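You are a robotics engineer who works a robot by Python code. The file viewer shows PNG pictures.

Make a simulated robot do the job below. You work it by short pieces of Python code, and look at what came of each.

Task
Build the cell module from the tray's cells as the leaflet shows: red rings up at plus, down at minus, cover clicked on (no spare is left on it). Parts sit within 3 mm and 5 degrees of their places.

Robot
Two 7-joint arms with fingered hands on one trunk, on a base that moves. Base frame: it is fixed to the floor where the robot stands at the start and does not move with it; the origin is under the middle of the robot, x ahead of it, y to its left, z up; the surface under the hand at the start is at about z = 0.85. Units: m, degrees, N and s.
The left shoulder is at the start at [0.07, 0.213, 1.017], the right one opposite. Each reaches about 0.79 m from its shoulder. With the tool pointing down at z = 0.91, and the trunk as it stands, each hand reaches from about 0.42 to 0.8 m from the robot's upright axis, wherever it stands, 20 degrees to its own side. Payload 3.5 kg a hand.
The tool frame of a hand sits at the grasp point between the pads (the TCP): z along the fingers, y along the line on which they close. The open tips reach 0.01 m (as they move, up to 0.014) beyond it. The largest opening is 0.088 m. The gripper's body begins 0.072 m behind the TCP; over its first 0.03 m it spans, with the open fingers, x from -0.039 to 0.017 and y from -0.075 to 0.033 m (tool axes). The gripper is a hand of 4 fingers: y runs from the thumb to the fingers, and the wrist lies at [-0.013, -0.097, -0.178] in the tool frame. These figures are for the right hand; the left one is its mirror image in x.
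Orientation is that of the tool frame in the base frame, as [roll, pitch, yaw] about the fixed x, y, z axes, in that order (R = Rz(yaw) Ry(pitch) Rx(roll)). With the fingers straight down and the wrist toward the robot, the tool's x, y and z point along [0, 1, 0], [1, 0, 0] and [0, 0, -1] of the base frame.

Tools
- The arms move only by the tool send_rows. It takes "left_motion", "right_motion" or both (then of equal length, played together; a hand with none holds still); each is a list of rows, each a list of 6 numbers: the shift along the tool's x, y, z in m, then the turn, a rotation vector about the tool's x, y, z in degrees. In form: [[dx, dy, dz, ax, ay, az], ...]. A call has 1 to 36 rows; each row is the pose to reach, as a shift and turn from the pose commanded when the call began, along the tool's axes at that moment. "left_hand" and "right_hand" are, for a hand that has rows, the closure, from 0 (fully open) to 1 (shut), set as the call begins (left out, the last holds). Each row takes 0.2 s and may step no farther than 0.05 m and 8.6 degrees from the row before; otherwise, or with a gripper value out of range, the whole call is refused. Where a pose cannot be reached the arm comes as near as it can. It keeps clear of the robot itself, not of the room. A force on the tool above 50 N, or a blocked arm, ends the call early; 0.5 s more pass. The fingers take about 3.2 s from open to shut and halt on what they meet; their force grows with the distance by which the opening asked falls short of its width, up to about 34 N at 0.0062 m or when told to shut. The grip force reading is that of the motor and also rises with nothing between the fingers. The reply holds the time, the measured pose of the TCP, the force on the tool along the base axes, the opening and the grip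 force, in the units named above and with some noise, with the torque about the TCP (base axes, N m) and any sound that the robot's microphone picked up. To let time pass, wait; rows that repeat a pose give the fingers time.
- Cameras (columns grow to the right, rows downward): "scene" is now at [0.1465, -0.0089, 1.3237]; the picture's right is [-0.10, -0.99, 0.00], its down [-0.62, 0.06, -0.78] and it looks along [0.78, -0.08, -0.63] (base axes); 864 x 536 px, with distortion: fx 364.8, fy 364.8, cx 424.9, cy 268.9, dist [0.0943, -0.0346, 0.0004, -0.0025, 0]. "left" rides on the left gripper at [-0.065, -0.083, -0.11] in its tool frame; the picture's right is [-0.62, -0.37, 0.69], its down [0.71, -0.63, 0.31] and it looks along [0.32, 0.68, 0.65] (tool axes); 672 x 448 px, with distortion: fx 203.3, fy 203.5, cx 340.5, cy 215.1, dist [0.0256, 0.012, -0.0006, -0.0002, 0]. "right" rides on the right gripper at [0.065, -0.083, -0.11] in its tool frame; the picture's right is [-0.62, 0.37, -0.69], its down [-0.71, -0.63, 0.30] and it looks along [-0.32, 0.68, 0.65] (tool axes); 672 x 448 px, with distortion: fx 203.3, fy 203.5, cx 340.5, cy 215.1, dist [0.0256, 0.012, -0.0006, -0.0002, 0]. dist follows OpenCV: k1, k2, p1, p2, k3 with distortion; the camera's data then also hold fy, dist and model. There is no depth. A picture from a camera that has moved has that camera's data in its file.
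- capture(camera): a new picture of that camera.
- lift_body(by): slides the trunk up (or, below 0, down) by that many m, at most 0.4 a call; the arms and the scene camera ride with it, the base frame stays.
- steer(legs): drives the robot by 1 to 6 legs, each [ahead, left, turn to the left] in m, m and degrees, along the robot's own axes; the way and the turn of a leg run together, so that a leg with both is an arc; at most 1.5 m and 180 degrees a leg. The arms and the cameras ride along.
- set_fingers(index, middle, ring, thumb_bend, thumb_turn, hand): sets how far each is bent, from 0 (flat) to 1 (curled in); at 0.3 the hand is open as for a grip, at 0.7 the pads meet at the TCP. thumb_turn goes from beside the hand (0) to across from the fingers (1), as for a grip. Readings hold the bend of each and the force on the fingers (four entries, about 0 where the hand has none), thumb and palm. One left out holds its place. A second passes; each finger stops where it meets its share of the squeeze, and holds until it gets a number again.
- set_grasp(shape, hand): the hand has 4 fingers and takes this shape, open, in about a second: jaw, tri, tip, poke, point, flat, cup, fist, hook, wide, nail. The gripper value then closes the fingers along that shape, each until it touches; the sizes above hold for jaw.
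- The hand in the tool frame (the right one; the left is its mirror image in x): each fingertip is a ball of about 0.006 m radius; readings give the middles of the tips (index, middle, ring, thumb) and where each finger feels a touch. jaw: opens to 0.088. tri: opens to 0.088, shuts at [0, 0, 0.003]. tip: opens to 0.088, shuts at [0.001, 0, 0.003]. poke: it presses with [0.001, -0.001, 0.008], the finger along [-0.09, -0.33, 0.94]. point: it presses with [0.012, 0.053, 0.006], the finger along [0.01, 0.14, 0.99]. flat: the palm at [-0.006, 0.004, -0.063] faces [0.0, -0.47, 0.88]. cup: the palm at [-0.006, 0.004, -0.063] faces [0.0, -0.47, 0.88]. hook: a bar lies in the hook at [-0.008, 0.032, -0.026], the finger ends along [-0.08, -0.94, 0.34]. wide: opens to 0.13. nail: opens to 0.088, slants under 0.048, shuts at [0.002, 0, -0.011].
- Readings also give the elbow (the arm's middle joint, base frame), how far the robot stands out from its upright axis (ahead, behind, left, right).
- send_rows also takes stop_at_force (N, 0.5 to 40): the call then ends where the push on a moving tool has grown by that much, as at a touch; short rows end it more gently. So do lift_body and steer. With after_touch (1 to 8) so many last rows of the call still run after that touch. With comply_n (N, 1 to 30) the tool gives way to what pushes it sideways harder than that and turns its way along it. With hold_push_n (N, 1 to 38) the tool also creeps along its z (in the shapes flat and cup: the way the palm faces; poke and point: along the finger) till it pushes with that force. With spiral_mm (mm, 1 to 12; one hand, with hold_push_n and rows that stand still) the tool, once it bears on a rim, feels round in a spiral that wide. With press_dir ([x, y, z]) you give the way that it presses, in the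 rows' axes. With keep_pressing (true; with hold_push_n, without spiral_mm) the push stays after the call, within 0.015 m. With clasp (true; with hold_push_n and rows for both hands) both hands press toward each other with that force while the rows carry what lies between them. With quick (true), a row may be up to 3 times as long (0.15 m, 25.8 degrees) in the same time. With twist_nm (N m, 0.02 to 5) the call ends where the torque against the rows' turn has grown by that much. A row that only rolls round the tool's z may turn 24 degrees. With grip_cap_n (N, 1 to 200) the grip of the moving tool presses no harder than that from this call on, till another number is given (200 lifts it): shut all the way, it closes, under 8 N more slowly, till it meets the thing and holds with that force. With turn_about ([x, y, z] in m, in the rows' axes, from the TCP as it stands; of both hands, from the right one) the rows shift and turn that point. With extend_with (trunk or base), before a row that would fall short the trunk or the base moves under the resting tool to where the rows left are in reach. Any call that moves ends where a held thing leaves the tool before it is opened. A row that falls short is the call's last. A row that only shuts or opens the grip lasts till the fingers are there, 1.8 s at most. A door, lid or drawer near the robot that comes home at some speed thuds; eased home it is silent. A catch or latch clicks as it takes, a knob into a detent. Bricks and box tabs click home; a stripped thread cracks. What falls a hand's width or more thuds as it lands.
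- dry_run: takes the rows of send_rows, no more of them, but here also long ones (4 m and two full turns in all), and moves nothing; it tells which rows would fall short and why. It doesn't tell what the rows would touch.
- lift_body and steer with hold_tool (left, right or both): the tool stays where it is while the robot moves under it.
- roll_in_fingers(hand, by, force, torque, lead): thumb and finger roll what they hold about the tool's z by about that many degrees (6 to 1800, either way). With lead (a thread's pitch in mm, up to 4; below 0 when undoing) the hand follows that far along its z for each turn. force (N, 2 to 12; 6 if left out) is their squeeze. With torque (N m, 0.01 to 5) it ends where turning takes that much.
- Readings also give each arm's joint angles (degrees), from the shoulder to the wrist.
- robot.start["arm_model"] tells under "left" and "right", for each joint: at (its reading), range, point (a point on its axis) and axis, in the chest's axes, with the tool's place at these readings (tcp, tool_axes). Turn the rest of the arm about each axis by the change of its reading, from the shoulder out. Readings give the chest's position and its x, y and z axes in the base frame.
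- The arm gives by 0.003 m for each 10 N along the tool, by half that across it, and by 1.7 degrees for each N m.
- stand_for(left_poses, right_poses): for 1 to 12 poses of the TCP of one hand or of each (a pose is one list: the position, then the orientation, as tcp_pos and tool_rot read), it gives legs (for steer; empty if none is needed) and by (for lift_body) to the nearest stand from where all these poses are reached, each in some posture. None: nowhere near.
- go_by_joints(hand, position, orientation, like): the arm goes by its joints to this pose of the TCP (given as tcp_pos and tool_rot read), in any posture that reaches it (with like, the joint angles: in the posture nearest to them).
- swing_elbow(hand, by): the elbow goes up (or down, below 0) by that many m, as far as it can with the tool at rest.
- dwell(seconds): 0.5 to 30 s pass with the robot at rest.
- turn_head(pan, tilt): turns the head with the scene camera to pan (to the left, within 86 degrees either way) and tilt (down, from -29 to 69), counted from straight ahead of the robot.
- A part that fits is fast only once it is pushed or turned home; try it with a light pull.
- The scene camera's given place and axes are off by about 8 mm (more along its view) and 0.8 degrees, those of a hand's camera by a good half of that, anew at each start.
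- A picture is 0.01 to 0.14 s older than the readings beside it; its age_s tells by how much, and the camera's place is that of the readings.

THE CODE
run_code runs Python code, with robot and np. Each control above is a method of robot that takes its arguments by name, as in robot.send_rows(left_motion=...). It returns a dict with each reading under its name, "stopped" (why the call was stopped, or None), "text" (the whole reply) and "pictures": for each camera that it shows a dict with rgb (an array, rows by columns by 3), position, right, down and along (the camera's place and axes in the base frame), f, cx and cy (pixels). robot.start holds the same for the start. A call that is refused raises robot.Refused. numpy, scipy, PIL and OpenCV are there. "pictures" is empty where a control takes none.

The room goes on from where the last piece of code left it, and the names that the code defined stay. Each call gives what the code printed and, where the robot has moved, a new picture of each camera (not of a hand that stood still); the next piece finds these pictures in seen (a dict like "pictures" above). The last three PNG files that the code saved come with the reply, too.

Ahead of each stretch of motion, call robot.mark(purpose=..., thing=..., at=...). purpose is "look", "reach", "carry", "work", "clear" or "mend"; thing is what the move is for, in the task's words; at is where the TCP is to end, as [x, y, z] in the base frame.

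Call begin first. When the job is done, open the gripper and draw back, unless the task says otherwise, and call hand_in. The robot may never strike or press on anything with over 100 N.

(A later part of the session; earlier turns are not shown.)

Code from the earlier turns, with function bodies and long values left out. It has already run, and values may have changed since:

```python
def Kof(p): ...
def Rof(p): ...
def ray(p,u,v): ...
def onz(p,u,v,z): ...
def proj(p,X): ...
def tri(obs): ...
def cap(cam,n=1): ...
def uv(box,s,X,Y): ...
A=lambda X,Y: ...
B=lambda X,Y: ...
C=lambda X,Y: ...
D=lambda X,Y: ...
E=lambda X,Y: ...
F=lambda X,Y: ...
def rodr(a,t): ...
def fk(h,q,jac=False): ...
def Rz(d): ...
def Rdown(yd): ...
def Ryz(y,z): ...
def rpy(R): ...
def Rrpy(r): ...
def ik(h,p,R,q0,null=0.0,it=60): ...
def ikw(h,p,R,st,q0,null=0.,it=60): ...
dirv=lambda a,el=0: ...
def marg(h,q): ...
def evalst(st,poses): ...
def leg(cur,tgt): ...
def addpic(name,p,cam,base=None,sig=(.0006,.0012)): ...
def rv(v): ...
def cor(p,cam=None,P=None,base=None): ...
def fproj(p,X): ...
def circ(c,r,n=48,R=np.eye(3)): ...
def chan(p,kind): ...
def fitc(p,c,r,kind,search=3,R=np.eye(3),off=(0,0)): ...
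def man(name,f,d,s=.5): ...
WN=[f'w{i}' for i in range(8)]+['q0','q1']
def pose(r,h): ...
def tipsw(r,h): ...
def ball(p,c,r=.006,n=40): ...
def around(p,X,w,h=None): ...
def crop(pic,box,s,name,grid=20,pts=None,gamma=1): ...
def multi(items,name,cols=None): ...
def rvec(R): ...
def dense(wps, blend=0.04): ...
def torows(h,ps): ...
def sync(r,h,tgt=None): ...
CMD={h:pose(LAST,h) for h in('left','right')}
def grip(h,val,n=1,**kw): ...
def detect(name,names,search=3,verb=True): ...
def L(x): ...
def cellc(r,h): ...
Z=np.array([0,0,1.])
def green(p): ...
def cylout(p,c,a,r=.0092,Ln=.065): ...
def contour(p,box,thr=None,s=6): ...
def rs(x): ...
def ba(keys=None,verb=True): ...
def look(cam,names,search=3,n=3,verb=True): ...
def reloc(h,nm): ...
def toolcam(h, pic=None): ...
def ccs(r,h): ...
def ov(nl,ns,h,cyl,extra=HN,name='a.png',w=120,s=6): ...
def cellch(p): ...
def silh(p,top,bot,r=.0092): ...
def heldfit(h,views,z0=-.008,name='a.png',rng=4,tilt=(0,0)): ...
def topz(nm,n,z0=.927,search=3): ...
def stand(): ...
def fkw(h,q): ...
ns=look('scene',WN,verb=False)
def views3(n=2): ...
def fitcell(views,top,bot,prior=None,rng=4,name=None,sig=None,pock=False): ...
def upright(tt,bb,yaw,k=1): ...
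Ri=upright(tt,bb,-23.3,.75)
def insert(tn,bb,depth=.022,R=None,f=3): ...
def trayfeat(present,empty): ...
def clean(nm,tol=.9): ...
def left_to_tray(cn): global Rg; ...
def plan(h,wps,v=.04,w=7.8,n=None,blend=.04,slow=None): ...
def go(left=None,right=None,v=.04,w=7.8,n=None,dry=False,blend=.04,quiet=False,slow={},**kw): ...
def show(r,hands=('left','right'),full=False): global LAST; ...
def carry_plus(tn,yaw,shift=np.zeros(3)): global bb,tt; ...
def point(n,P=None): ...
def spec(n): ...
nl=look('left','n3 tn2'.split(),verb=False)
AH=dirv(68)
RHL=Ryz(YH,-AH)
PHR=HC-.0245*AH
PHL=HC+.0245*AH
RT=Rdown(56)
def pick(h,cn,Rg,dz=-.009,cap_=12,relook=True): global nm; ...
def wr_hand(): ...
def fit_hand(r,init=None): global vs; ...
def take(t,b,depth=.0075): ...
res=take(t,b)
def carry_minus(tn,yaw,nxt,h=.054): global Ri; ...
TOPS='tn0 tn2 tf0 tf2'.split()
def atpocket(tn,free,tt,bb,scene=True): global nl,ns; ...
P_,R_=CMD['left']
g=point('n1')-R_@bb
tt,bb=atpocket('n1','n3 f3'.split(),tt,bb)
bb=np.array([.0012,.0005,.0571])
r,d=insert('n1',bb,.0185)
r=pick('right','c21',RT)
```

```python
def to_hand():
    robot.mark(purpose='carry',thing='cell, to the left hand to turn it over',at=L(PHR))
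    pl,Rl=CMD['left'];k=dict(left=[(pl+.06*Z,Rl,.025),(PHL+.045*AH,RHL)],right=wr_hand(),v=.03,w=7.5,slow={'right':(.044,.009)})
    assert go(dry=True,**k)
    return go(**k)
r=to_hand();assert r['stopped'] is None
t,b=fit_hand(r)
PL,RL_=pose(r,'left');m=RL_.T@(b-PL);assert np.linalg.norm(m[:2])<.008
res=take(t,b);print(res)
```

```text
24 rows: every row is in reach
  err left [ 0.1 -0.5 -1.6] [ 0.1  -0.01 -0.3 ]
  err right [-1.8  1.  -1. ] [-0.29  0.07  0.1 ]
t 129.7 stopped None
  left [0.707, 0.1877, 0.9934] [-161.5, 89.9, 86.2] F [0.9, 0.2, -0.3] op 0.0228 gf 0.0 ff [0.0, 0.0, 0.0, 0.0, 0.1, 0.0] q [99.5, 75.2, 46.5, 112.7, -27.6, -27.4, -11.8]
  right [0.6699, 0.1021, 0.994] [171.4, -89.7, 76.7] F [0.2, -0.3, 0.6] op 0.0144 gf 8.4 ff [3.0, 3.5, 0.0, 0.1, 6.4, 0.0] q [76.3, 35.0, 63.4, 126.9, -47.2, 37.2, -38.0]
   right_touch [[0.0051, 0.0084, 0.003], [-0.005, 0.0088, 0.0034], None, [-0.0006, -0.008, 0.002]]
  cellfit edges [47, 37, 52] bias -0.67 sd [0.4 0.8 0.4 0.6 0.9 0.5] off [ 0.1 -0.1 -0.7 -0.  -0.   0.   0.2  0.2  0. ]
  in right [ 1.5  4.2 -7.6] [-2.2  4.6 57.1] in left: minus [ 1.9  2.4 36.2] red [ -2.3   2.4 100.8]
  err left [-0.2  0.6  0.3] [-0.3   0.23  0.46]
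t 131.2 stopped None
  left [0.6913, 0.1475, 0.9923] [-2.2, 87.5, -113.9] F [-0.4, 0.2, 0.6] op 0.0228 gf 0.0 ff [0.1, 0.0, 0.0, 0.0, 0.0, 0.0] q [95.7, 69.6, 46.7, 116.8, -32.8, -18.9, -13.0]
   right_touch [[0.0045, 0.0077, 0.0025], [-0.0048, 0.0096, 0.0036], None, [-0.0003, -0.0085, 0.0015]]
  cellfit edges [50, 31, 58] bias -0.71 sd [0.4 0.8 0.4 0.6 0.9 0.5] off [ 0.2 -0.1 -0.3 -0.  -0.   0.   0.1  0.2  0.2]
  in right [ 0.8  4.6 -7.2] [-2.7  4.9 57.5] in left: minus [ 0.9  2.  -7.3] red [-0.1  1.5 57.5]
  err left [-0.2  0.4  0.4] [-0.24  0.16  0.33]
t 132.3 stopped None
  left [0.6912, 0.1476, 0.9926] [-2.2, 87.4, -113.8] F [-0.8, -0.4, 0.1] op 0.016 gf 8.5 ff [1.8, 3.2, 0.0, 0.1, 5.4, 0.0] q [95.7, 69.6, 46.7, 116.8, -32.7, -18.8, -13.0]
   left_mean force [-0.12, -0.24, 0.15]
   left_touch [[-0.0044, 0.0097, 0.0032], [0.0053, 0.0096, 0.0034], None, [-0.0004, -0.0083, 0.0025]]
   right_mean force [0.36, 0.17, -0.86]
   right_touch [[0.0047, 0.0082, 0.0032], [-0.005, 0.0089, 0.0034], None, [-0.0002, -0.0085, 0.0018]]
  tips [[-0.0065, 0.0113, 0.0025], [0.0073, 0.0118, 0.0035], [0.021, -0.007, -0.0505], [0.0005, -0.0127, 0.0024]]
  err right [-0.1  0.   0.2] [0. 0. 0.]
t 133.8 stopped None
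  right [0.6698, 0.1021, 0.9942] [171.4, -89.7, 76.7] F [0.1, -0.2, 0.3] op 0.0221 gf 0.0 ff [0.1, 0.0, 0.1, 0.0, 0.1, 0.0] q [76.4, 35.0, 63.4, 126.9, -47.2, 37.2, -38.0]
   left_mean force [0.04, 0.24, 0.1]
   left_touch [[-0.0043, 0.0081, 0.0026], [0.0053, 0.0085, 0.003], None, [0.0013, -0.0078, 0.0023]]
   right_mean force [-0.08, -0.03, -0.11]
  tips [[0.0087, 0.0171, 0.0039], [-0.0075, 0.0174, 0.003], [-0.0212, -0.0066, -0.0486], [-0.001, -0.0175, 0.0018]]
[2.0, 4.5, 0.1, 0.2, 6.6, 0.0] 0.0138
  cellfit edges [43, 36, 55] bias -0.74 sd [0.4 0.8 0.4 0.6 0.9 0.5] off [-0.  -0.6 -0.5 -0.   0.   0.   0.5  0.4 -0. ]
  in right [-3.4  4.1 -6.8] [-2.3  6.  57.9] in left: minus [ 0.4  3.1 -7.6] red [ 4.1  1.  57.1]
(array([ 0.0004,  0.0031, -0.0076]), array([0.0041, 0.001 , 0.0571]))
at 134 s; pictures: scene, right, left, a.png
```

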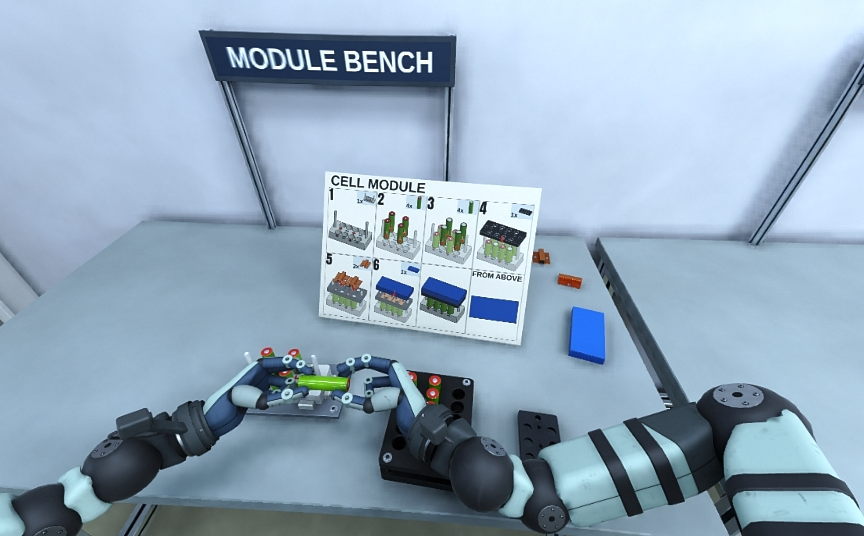

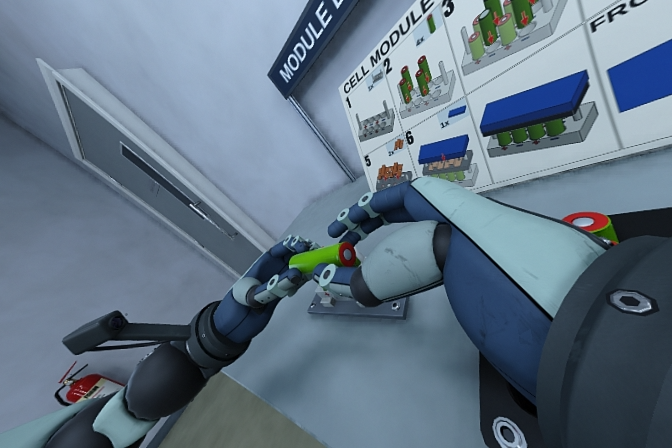

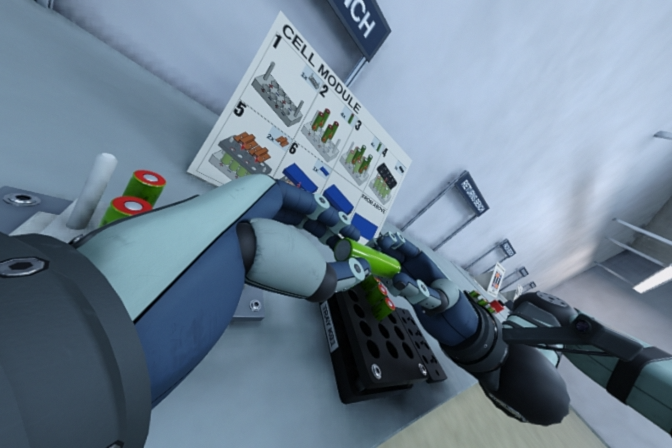

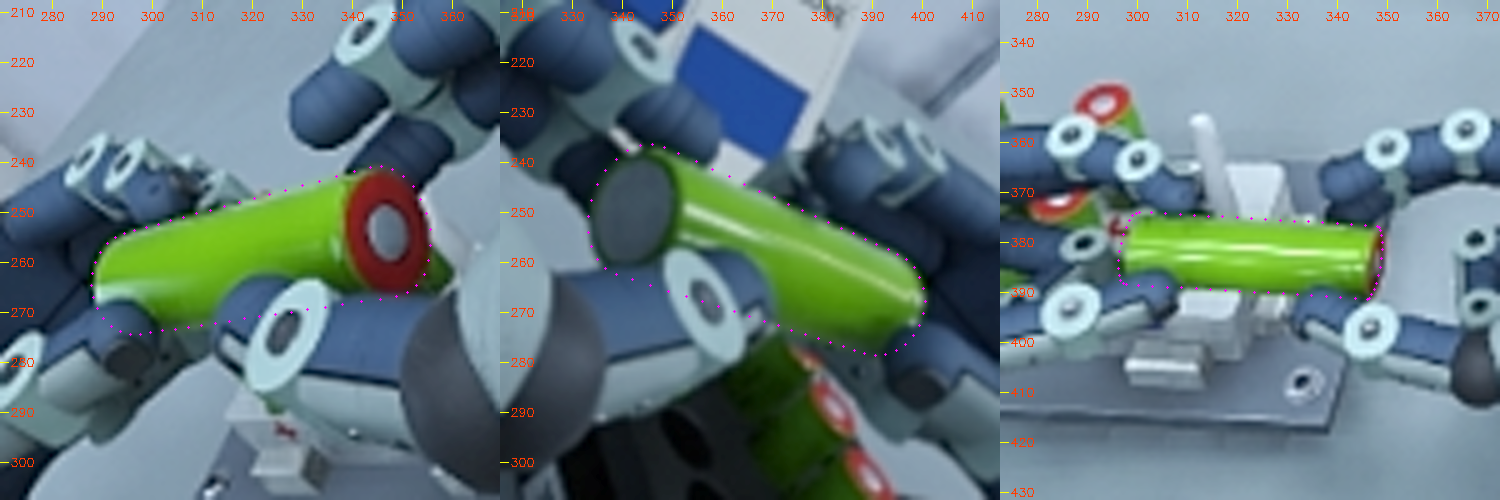

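```python
tt,bb=res
r=carry_minus('n3',-17.3,'c22')
assert r['stopped'] is None
tt,bb=atpocket('n3','n3 f3'.split(),tt,bb)
```

```text
22 rows: every row is in reach
  err left [1.2 0.1 1.2] [-0.02 -0.15 -0.18]
  err right [2.2 0.4 1.2] [ 0.5   0.02 -0.2 ]
t 139.5 stopped None
  left [0.7656, 0.1617, 0.9939] [178.7, 1.9, 72.5] F [0.3, 0.6, -1.8] op 0.0126 gf 10.6 ff [3.3, 6.4, 0.0, 0.0, 7.9, 0.1] q [138.6, 33.5, 49.4, 115.5, 51.1, 5.4, -15.0]
  right [0.6432, -0.0139, 0.9408] [179.6, -0.3, 145.8] F [0.0, -0.6, 0.0] op 0.023 gf 0.2 ff [0.0, 0.1, 0.0, 0.0, 0.0, 0.0] q [131.1, 31.2, 45.1, 116.9, 18.6, -12.0, -69.9]
   left_touch [[-0.0043, 0.0081, 0.0029], [0.0065, 0.0087, 0.0028], None, [0.0013, -0.0083, 0.0012]]
  kept ['n3', 'tn0', 'tn2']
  reloc [0.2 0.6 0.8] vs reading [-0.5  0.5  0.2]
  kept ['n3', 'tf0', 'w0', 'w1', 'w2', 'w3', 'w4', 'w5', 'w6', 'w7', 'q0', 'q1']
  cellfit edges [25, 29] bias -0.52 sd [0.7 0.4 0.8 0.6 0.4 0.8] off [ 0.  -0.   0.  -0.3  0.1 -0.2]
  foot-pocket [-1.5 -0.4 54.7] top-foot [ 2.5 -0.4 64.8]
  tool [ 0.7  2.9 -6.9] [ 2.4 -1.1 57.8]
at 139 s; pictures: scene, right, left, a.png
```

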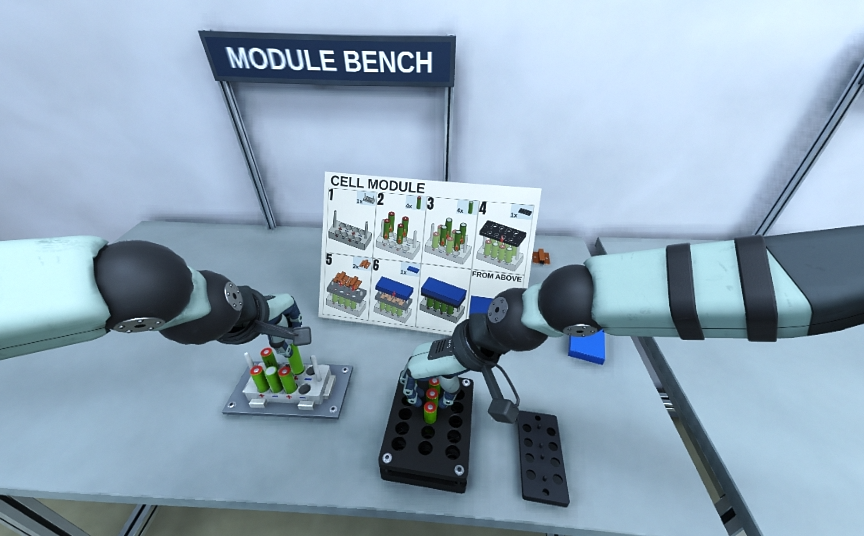

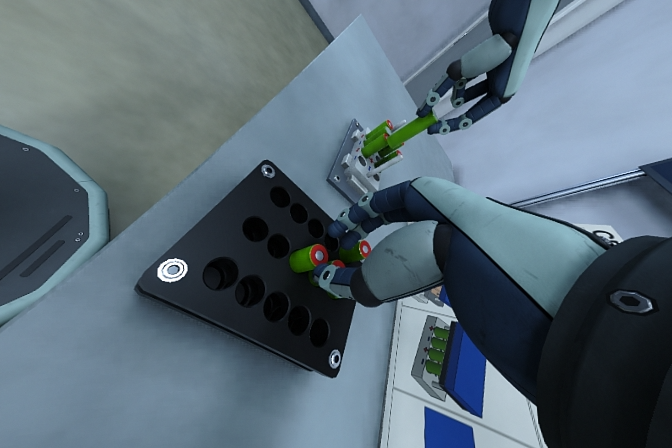

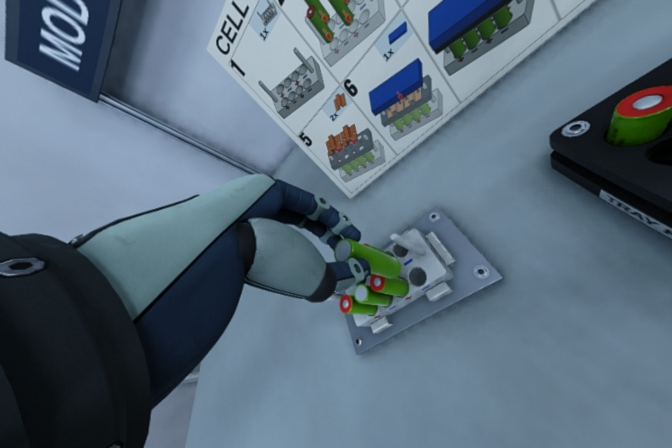

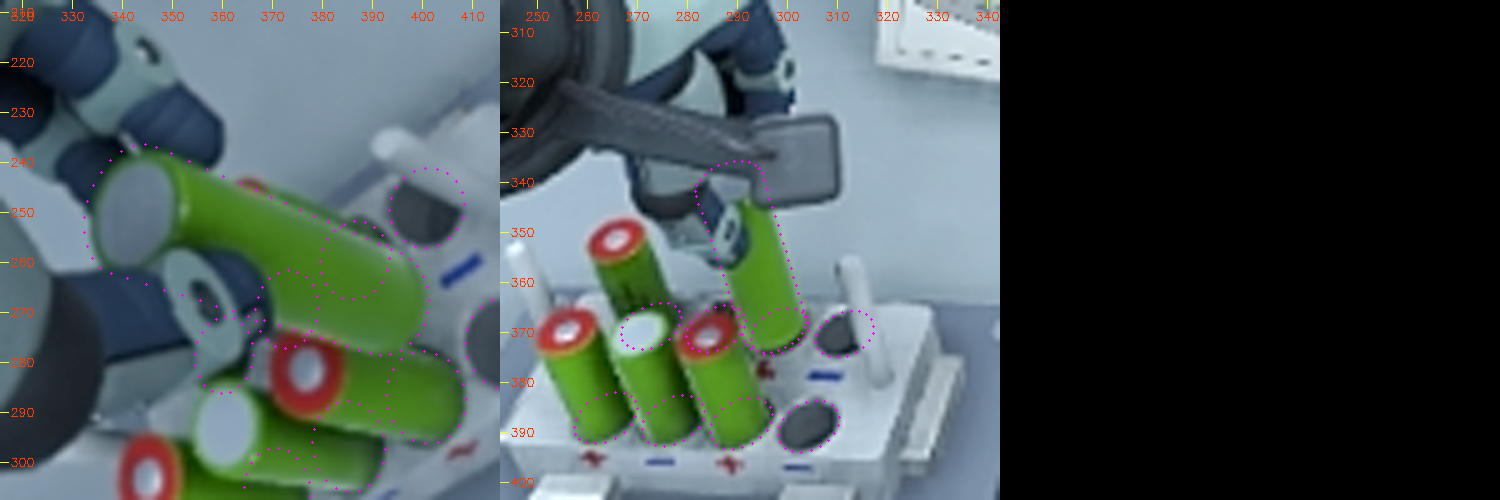

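```python
bb=.7*bb+.3*res[1];R_=upright(tt,bb,-17.3,.85);g=point('n3')-R_@bb
r=go(left=[(g+.007*Z,R_)],v=.012)
tt,bb=atpocket('n3','f3'.split(),tt,bb)
```

```text
err left [ 0.2 -0.1  0.2] [ 0.33  0.15 -0.17]
t 141.0 stopped None
  left [0.7649, 0.1624, 0.9464] [177.7, 1.4, 72.5] F [0.5, 0.0, 0.0] op 0.0127 gf 11.4 ff [4.5, 7.9, 0.0, 0.0, 9.9, 0.0] q [132.9, 32.8, 46.5, 117.9, 47.3, 14.7, -14.4]
   left_touch [[-0.0053, 0.0081, 0.0029], [0.0051, 0.0088, 0.0027], None, [0.0004, -0.008, 0.0018]]
  reloc [ 0.1 -0.   0.1] vs reading [0. 0. 0.]
  kept ['w0', 'w1', 'w2', 'w3', 'w4', 'w5', 'w6', 'w7', 'q0', 'q1']
  cellfit edges [33, 25] bias -0.64 sd [0.7 0.4 0.8 0.6 0.3 0.8] off [ 0.   0.   0.  -0.4 -0.3 -0.3]
  foot-pocket [-1.2 -1.7  6.6] top-foot [ 1.9  1.2 64.8]
  tool [ 0.8  2.9 -6.5] [ 0.7 -1.2 58.2]
at 141 s; pictures: scene, left, a.png
```

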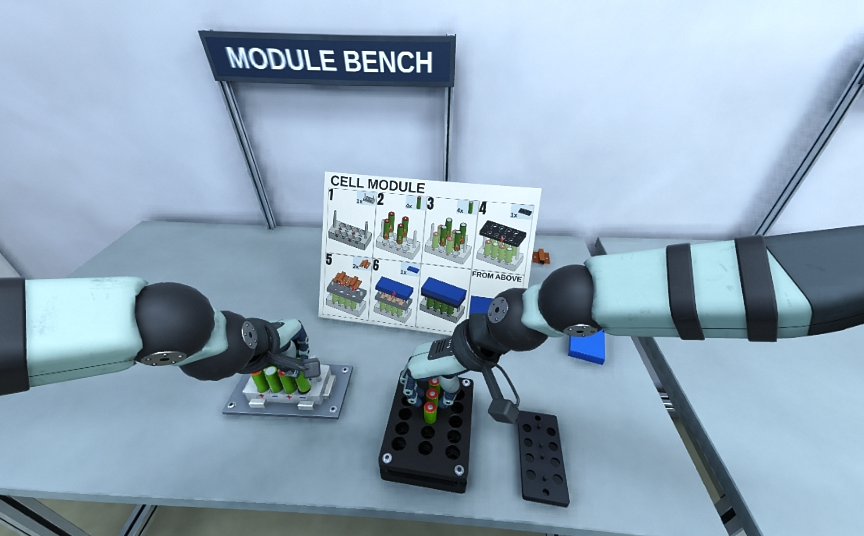

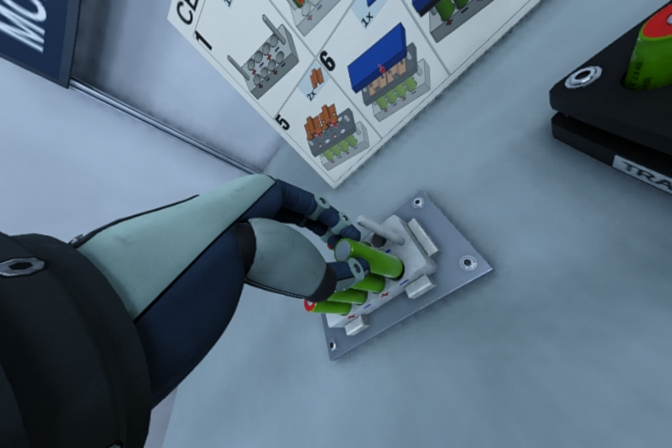

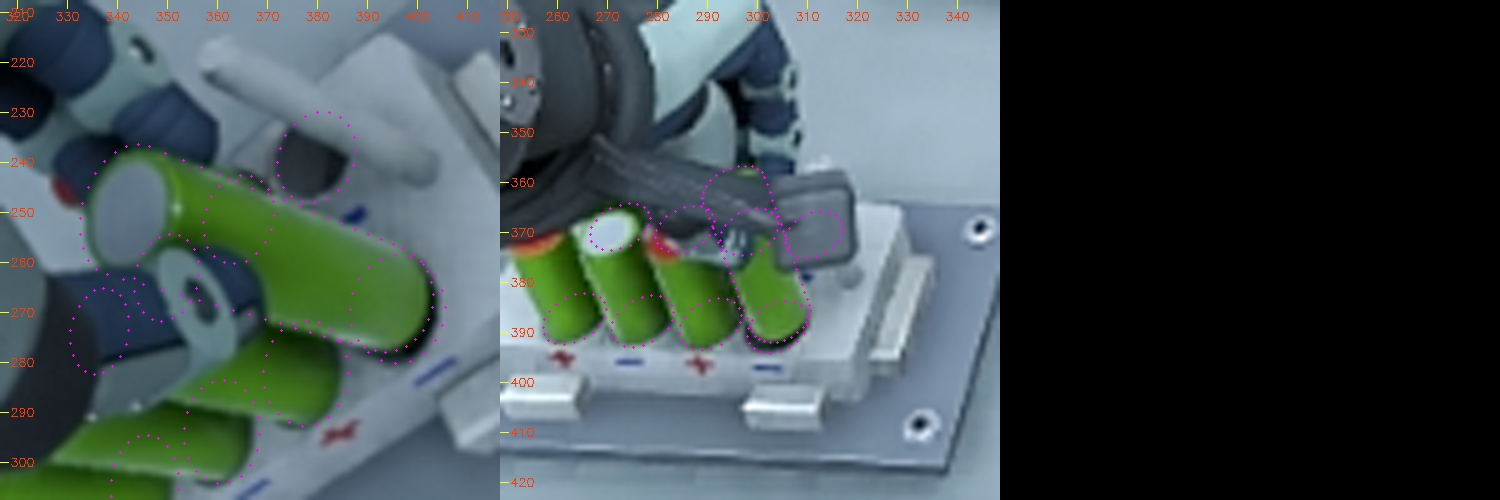

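```python
CMD['left']=(CMD['left'][0]+[-.0003,-.0002,-.0003],CMD['left'][1])
r,d=insert('n3',bb,.0185)
assert d>.012
robot.mark(purpose='clear',thing='cell in its minus pocket',at=L(PHL+.045*AH))
r=grip('left',0.755)
crop(cap('left',2),(300,180,440,320),5,'a.png',10)
robot.mark(purpose='reach',thing='cell in the tray',at=L(point('c22')-.009*Z))
r=pick('right','c22',RT)
```

```text
err left [ 0.1  0.1 -1.1] [-0.03 -0.1   0.  ]
t 142.8 stopped None
  left [0.7662, 0.1642, 0.9202] [177.6, 1.4, 72.5] F [-1.3, 0.0, 0.1] op 0.0127 gf 10.8 ff [4.6, 7.8, 0.0, 0.0, 10.1, 0.0] q [129.6, 32.7, 44.9, 117.6, 44.9, 18.3, -15.4]
   left_touch [[-0.0047, 0.0078, 0.0028], [0.0049, 0.0094, 0.0035], None, [0.0011, -0.0078, 0.0026]]
  depth 0.0196
  err left [-0.1  0.1 -0.4] [ 0.08 -0.08  0.  ]
t 144.1 stopped None
  left [0.7661, 0.1642, 0.9203] [177.6, 1.3, 72.5] F [0.2, 0.0, -0.3] op 0.0203 gf 0.1 ff [0.0, 0.1, 0.0, 0.0, 0.1, 0.0] q [129.6, 32.7, 44.8, 117.7, 44.9, 18.3, -15.4]
   left_mean force [-0.15, -0.05, 0.32]
   right_mean force [0.1, 0.04, -0.14]
  tips [[-0.0072, 0.0158, 0.0029], [0.0061, 0.0156, 0.0041], [0.0208, -0.0058, -0.0507], [0.0008, -0.0173, 0.0013]]
  kept ['c22', 'e10', 'e11', 'e12', 'e13', 'e20', 'e21', 'c30', 'c31', 'c32', 'c33', 'c34']
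  reloc [-1.2 -1.6 -0.9] vs reading [-1.1 -1.5 -0.8]
  err right [ 0.  -0.3 -0.5] [-0.31 -0.28  0.1 ]
t 145.9 stopped None
  right [0.641, -0.0146, 0.9141] [-179.9, 0.4, 146.1] F [0.1, 0.1, 0.3] op 0.023 gf 0.0 ff [0.1, 0.1, 0.0, 0.1, 0.0, 0.1] q [128.0, 30.3, 43.6, 117.2, 17.0, -8.6, -72.2]
  err right [ 0.  -0.  -0.3] [-0.1  -0.06  0.15]
t 147.2 stopped None
  right [0.641, -0.0145, 0.914] [-179.9, 0.3, 146.2] F [-1.0, 1.3, 0.3] op 0.0157 gf 9.9 ff [3.1, 3.7, 0.0, 0.0, 6.6, 0.0] q [128.0, 30.3, 43.6, 117.2, 17.0, -8.6, -72.2]
   left_mean force [-0.24, -0.02, -0.05]
   right_mean force [0.0, -0.15, -0.03]
   right_touch [[0.0056, 0.0089, 0.0029], [-0.0059, 0.0082, 0.003], None, [0.0002, -0.0075, 0.0009]]
  tips [[0.0073, 0.0119, 0.0035], [-0.0074, 0.0116, 0.0029], [-0.0213, -0.0067, -0.0501], [0.0011, -0.0125, 0.0021]]
[0.0003 0.0016 0.0023]
at 147 s; pictures: scene, right, left, a.png
```

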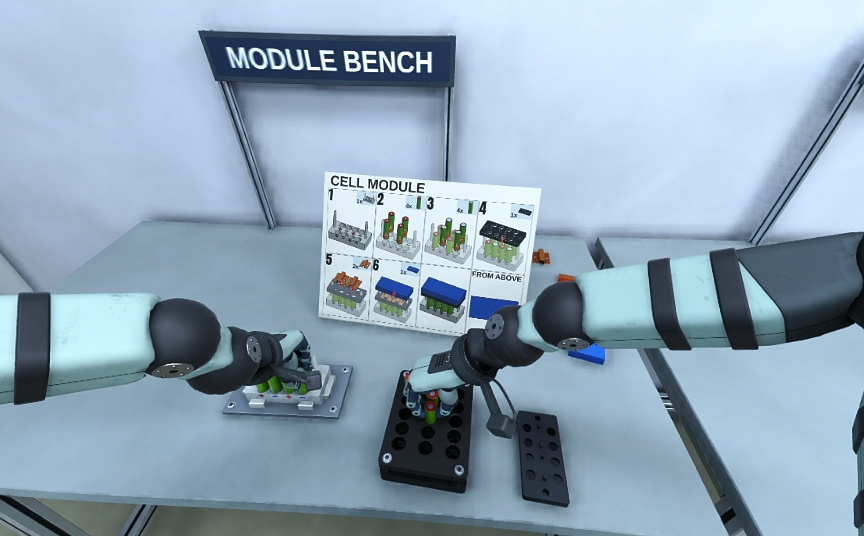

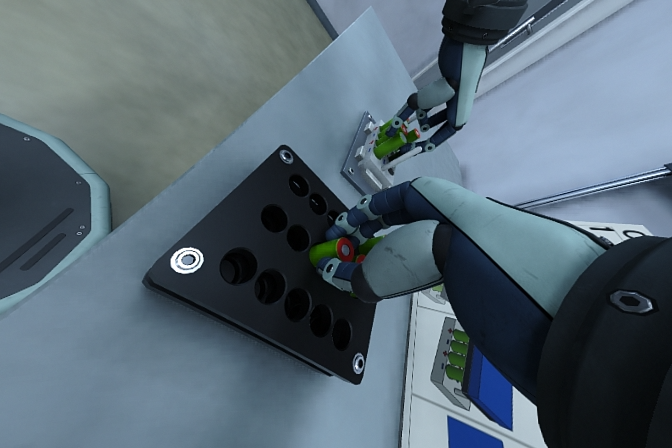

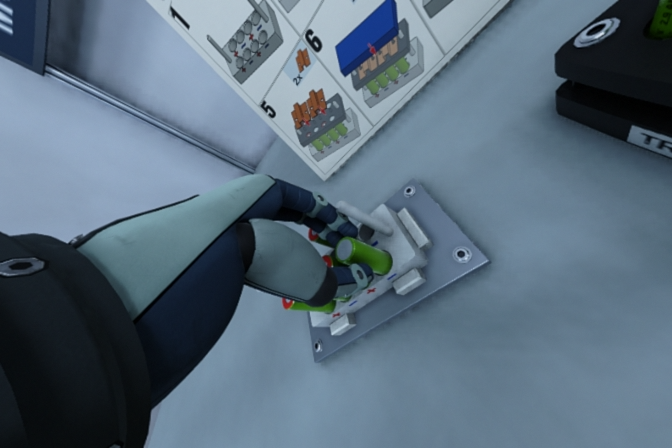

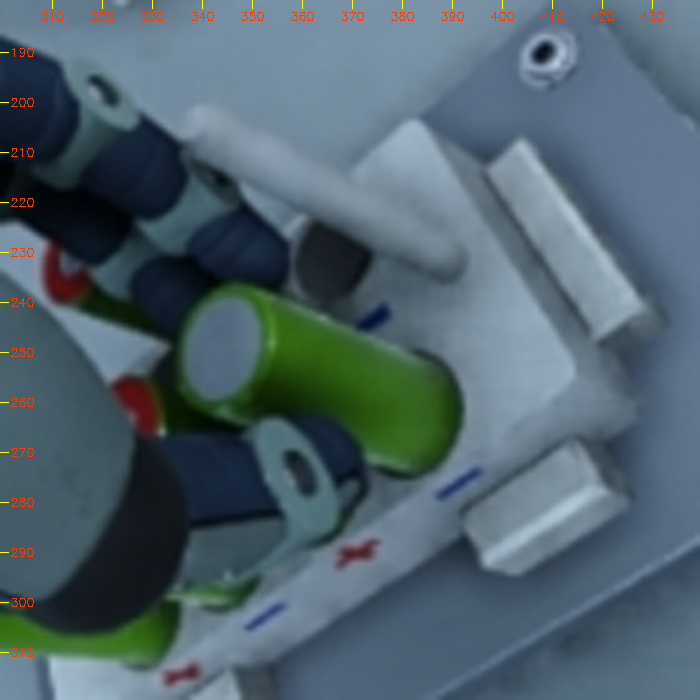

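```python
r=to_hand();assert r['stopped'] is None
t,b=fit_hand(r)
PL,RL_=pose(r,'left');m=RL_.T@(b-PL);assert np.linalg.norm(m[:2])<.008
res=take(t,b,.007);print(res)
```

```text
24 rows: every row is in reach
  err left [ 1.4  1.  -0.3] [-0.07  0.07  0.4 ]
  err right [0.2 0.4 0.6] [-0.38  0.13  0.  ]
t 153.1 stopped None
  left [0.7083, 0.1892, 0.9947] [-24.5, 89.9, -136.1] F [-0.4, -0.2, 0.1] op 0.0219 gf 0.1 ff [0.1, 0.0, 0.0, 0.1, 0.0, 0.0] q [101.0, 75.4, 44.8, 113.5, -28.0, -26.3, -11.8]
  right [0.6719, 0.1015, 0.9956] [177.0, -89.6, 71.0] F [-0.2, 0.1, -0.1] op 0.0123 gf 11.9 ff [4.3, 6.0, 0.0, 0.0, 9.8, 0.1] q [76.3, 35.0, 63.4, 127.2, -47.3, 37.4, -38.2]
   right_touch [[0.0044, 0.0085, 0.0034], [-0.005, 0.0097, 0.0026], None, [0.0005, -0.0083, 0.002]]
  cellfit edges [47, 36, 46] bias -0.66 sd [0.4 0.9 0.4 0.6 0.9 0.5] off [ 0.  -0.   0.2 -0.   0.  -0.   0.4 -0.2  0.2]
  in right [-0.7  1.3 -7.8] [-1.6 -0.2 57. ] in left: minus [ 1.1 -1.4 37.9] red [ -0.1  -0.3 102.7]
  err left [-1.4 -1.6 -1.1] [ 0.09 -0.04 -0.6 ]
t 154.7 stopped None
  left [0.6881, 0.1467, 0.9927] [-0.8, 89.4, -112.6] F [-0.1, 0.3, -0.5] op 0.0219 gf 0.1 ff [0.1, 0.0, 0.0, 0.0, 0.1, 0.1] q [98.8, 70.5, 44.8, 118.7, -30.6, -17.5, -14.4]
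   right_touch [[0.0045, 0.0081, 0.0027], [-0.0046, 0.009, 0.0025], None, [0.0, -0.0085, 0.0026]]
  cellfit edges [51, 40, 57] bias -0.7 sd [0.4 0.8 0.4 0.6 0.8 0.5] off [ 0.1 -0.1  0.7 -0.   0.  -0.   0.6 -0.1  0.5]
  in right [-1.2  1.1 -7.7] [-1.8 -0.2 57.1] in left: minus [-0.9  1.8 -8.9] red [-1.2  2.9 55.9]
  err left [ 0.2 -0.1 -0.1] [ 0.09 -0.04  0.4 ]
t 156.0 stopped None
  left [0.6883, 0.1466, 0.9926] [-1.0, 89.5, -112.4] F [0.6, -1.4, 0.1] op 0.0144 gf 12.3 ff [4.5, 6.7, 0.1, 0.0, 9.8, 0.0] q [98.8, 70.4, 44.8, 118.7, -30.6, -17.5, -14.4]
   left_mean force [0.22, -0.36, -0.1]
   left_touch [[-0.0051, 0.0091, 0.0034], [0.005, 0.0085, 0.0034], None, [0.0002, -0.0078, 0.0023]]
   right_mean force [-0.02, 0.37, -0.48]
   right_touch [[0.0047, 0.0084, 0.0029], [-0.0048, 0.0076, 0.0035], None, [0.0, -0.0079, 0.002]]
  tips [[-0.0072, 0.0114, 0.0035], [0.007, 0.0121, 0.003], [0.021, -0.0052, -0.0507], [-0.0002, -0.0119, 0.0018]]
  err right [ 0.2 -0.1  0.3] [-0.14  0.16 -0.  ]
t 157.5 stopped None
  right [0.672, 0.1012, 0.9956] [-167.3, -89.6, 55.3] F [-0.3, 0.1, -0.7] op 0.0232 gf 0.1 ff [0.0, 0.1, 0.0, 0.0, 0.1, 0.0] q [76.3, 35.0, 63.4, 127.2, -47.3, 37.4, -38.2]
   left_mean force [-0.04, -0.13, -0.16]
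   left_touch [[-0.0046, 0.0086, 0.003], [0.0057, 0.0091, 0.0027], None, [-0.0006, -0.0079, 0.0017]]
   right_mean force [-0.05, 0.3, -0.3]
  tips [[0.0085, 0.0162, 0.0037], [-0.0074, 0.0165, 0.0035], [-0.0206, -0.0053, -0.0487], [0.0007, -0.0181, 0.0017]]
[4.3, 6.6, 0.0, 0.1, 10.0, 0.0] 0.0143
  cellfit edges [40, 39, 51] bias -0.67 sd [0.4 0.8 0.4 0.6 0.9 0.5] off [ 0.1 -0.6  0.5 -0.   0.  -0.   0.9  0.3  0.4]
  in right [-2.2 -0.8 -6.7] [-1.1 -0.7 58.1] in left: minus [-1.6  1.3 -9.7] red [-0.4  0.7 55.1]
(array([-0.0016,  0.0013, -0.0097]), array([-0.0004,  0.0007,  0.0551]))
at 157 s; pictures: scene, right, left, a.png
```

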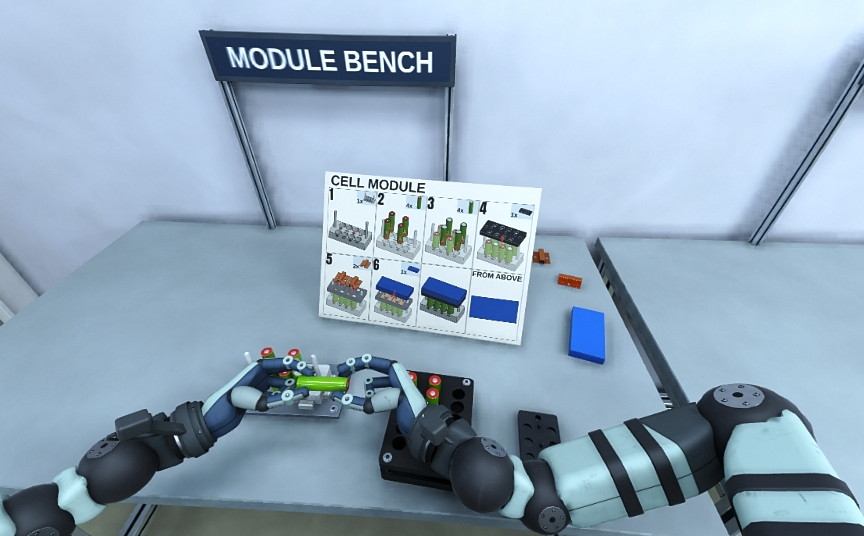

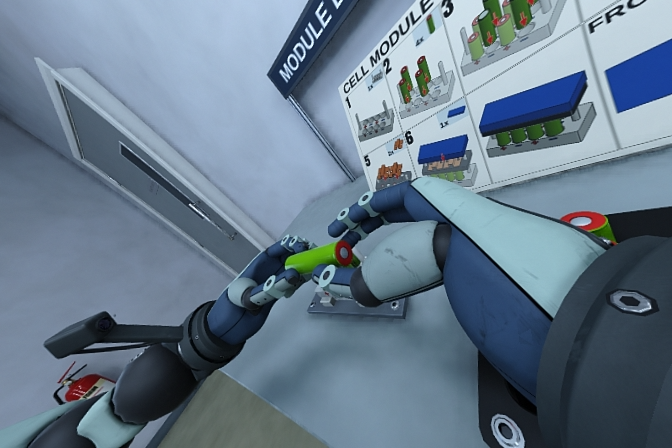

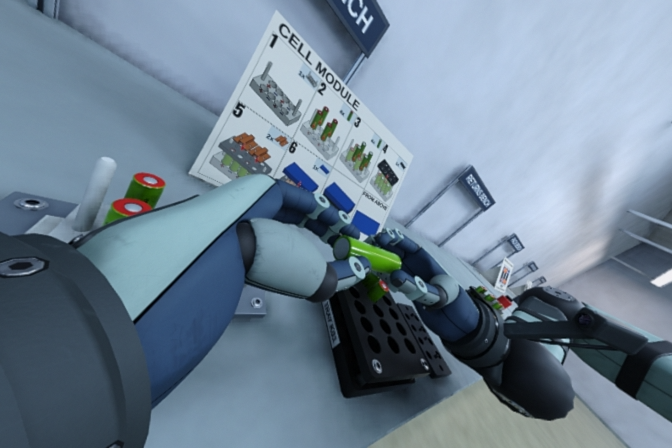

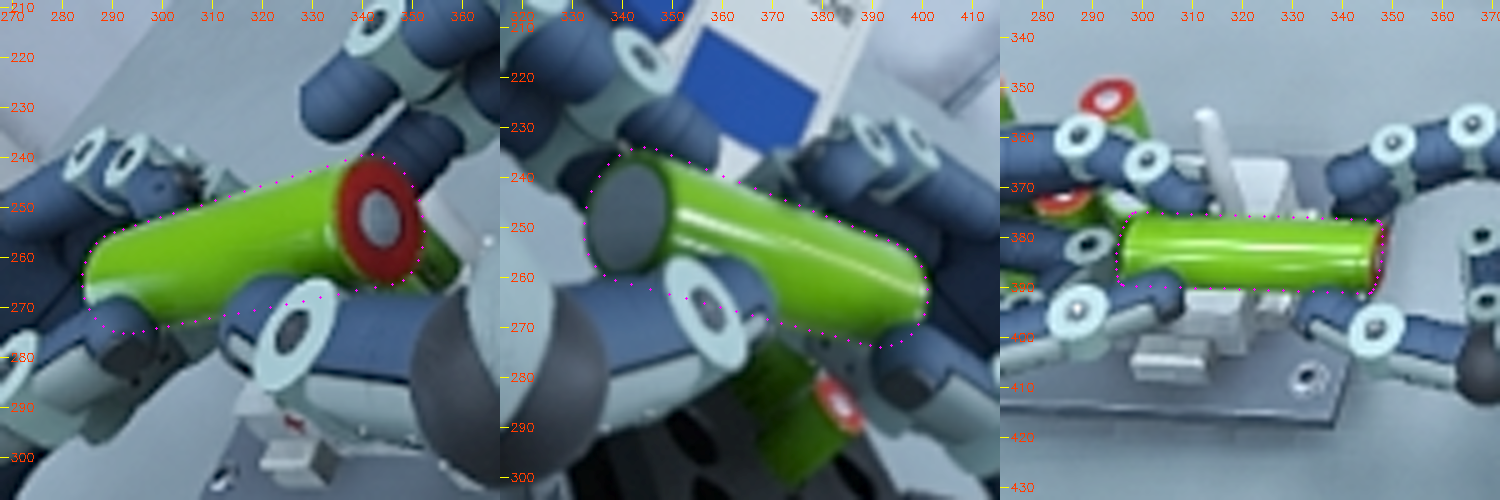

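```python
tt,bb=res;RT=Rdown(60)
r=carry_minus('f1',-12,'c23')
assert r['stopped'] is None
tt,bb=atpocket('f1','f1 f3'.split(),tt+[.0008,.0008,.0008],bb+[.0005,.0005,.0008])
```

```text
22 rows: every row is in reach
  err left [ 0.4 -0.4  0.7] [-0.51 -0.18  0.41]
  err right [ 0.3  0.3 -1.6] [ 0.12 -0.19  0.2 ]
t 162.9 stopped None
  left [0.8176, 0.1909, 0.9914] [179.4, 1.1, 78.4] F [0.0, -0.1, -0.8] op 0.0143 gf 12.1 ff [4.3, 6.6, 0.1, 0.1, 9.9, 0.1] q [136.8, 32.4, 44.6, 104.6, 49.5, 2.1, -19.2]
  right [0.6611, -0.0247, 0.938] [179.8, 0.1, 150.2] F [0.2, -0.4, 0.2] op 0.0235 gf 0.0 ff [0.0, 0.0, 0.0, 0.0, 0.1, 0.1] q [129.5, 30.0, 43.9, 110.7, 16.8, -18.2, -75.8]
   left_touch [[-0.0049, 0.0089, 0.0035], [0.005, 0.0098, 0.0028], None, [-0.0007, -0.0081, 0.0018]]
  kept ['tn0', 'tn2', 'tf0', 'tf2']
  reloc [ 0.4 -0.2  0.6] vs reading [ 0.2 -0.   0.2]
  kept ['tn0', 'tn2', 'tf2', 'w0', 'w1', 'w2', 'w3', 'w4', 'w5', 'w6', 'w7', 'q1']
  cellfit edges [30, 35] bias -0.59 sd [0.7 0.4 0.8 0.6 0.3 0.8] off [-0.1  0.1 -0.   0.3 -0.   0.2]
  foot-pocket [ 0.5 -0.8 54.7] top-foot [ 1.1  1.6 64.8]
  tool [ 0.2  1.8 -9.5] [-0.3  0.4 55.3]
at 163 s; pictures: scene, right, left, a.png
```

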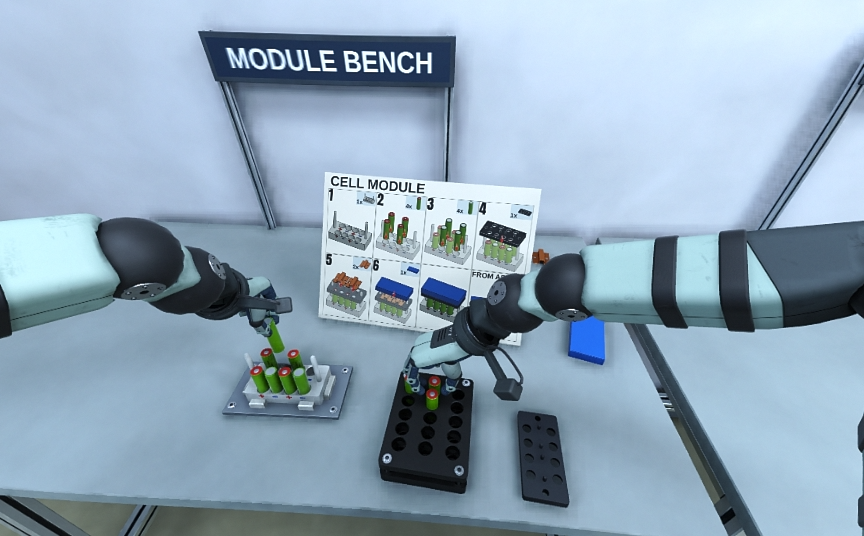

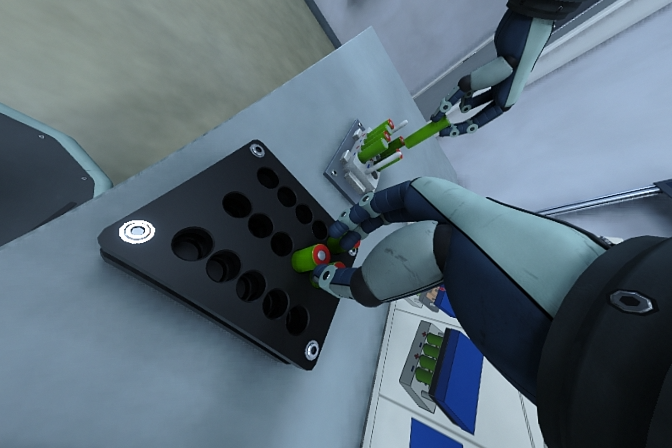

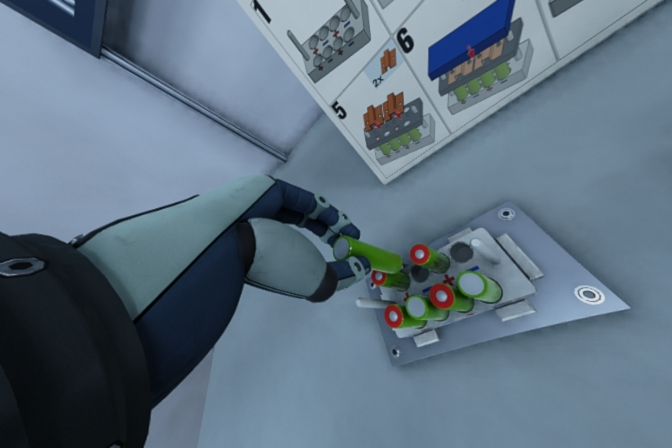

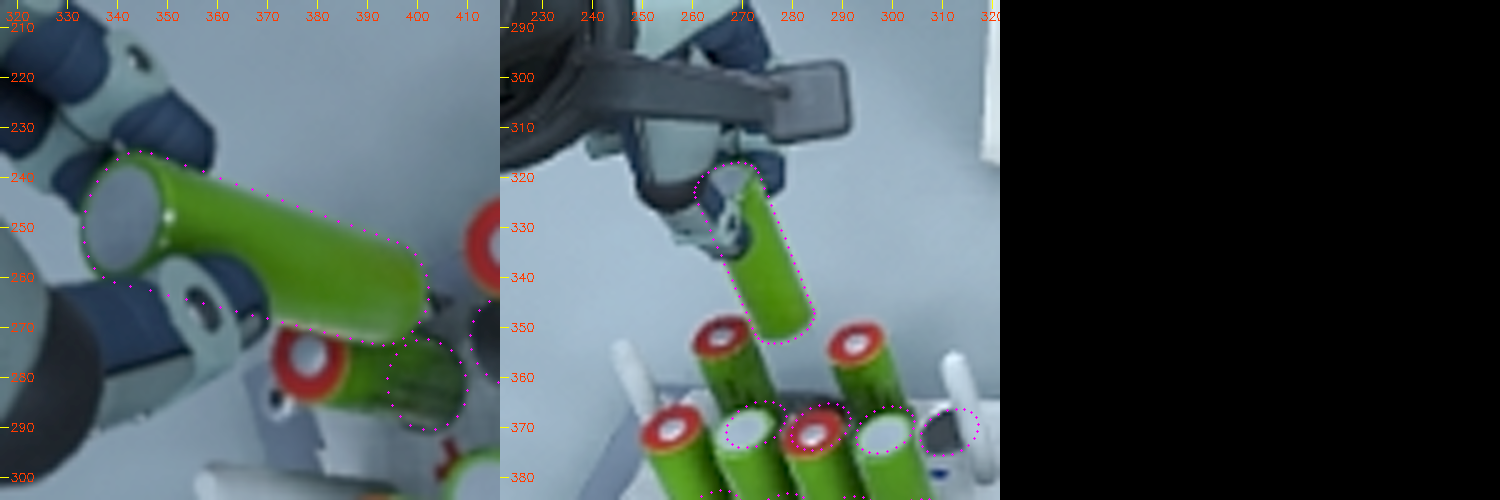

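```python
R_=upright(tt,bb,-12,.7);g=point('f1')-R_@bb;bb0=bb.copy();tt0=tt.copy()
r=go(left=[(g+.007*Z,R_)],v=.012)
tt,bb=atpocket('f1','f3'.split(),tt,bb)
P_,R_=CMD['left'];print((P_+R_@bb0-point('f1'))*1000)
```

```text
err left [ 0.2  1.6 -0.1] [ 0.2  -0.06 -0.1 ]
t 164.4 stopped None
  left [0.817, 0.192, 0.9438] [179.1, -0.5, 77.9] F [0.3, 0.5, 0.2] op 0.0135 gf 12.2 ff [3.6, 5.8, 0.0, 0.1, 9.2, 0.1] q [131.5, 31.5, 42.2, 106.3, 45.9, 9.3, -18.7]
   left_touch [[-0.0052, 0.0083, 0.0035], [0.0065, 0.0083, 0.0035], None, [-0.0002, -0.0073, 0.0024]]
  kept ['tn0', 'tn2', 'tf2']
  reloc [-0.3  1.3  0.2] vs reading [-0.5  0.5  0.3]
  kept ['tn0', 'tn2', 'tf2', 'w0', 'w1', 'w2', 'w3', 'w4', 'w5', 'w6', 'w7', 'q1']
  cellfit edges [11, 12] bias -0.6 sd [0.8 0.4 0.9 1.5 0.9 0.9] off [ 0.  -0.   0.   0.1 -0.2  0.1]
  foot-pocket [1.1 1.5 7.4] top-foot [-0.7 -0.  64.8]
  tool [-0.4  2.2 -9.7] [-0.8  1.8 55.1]
[-0.1621  2.3068  7.179 ]
at 164 s; pictures: scene, left, a.png
```

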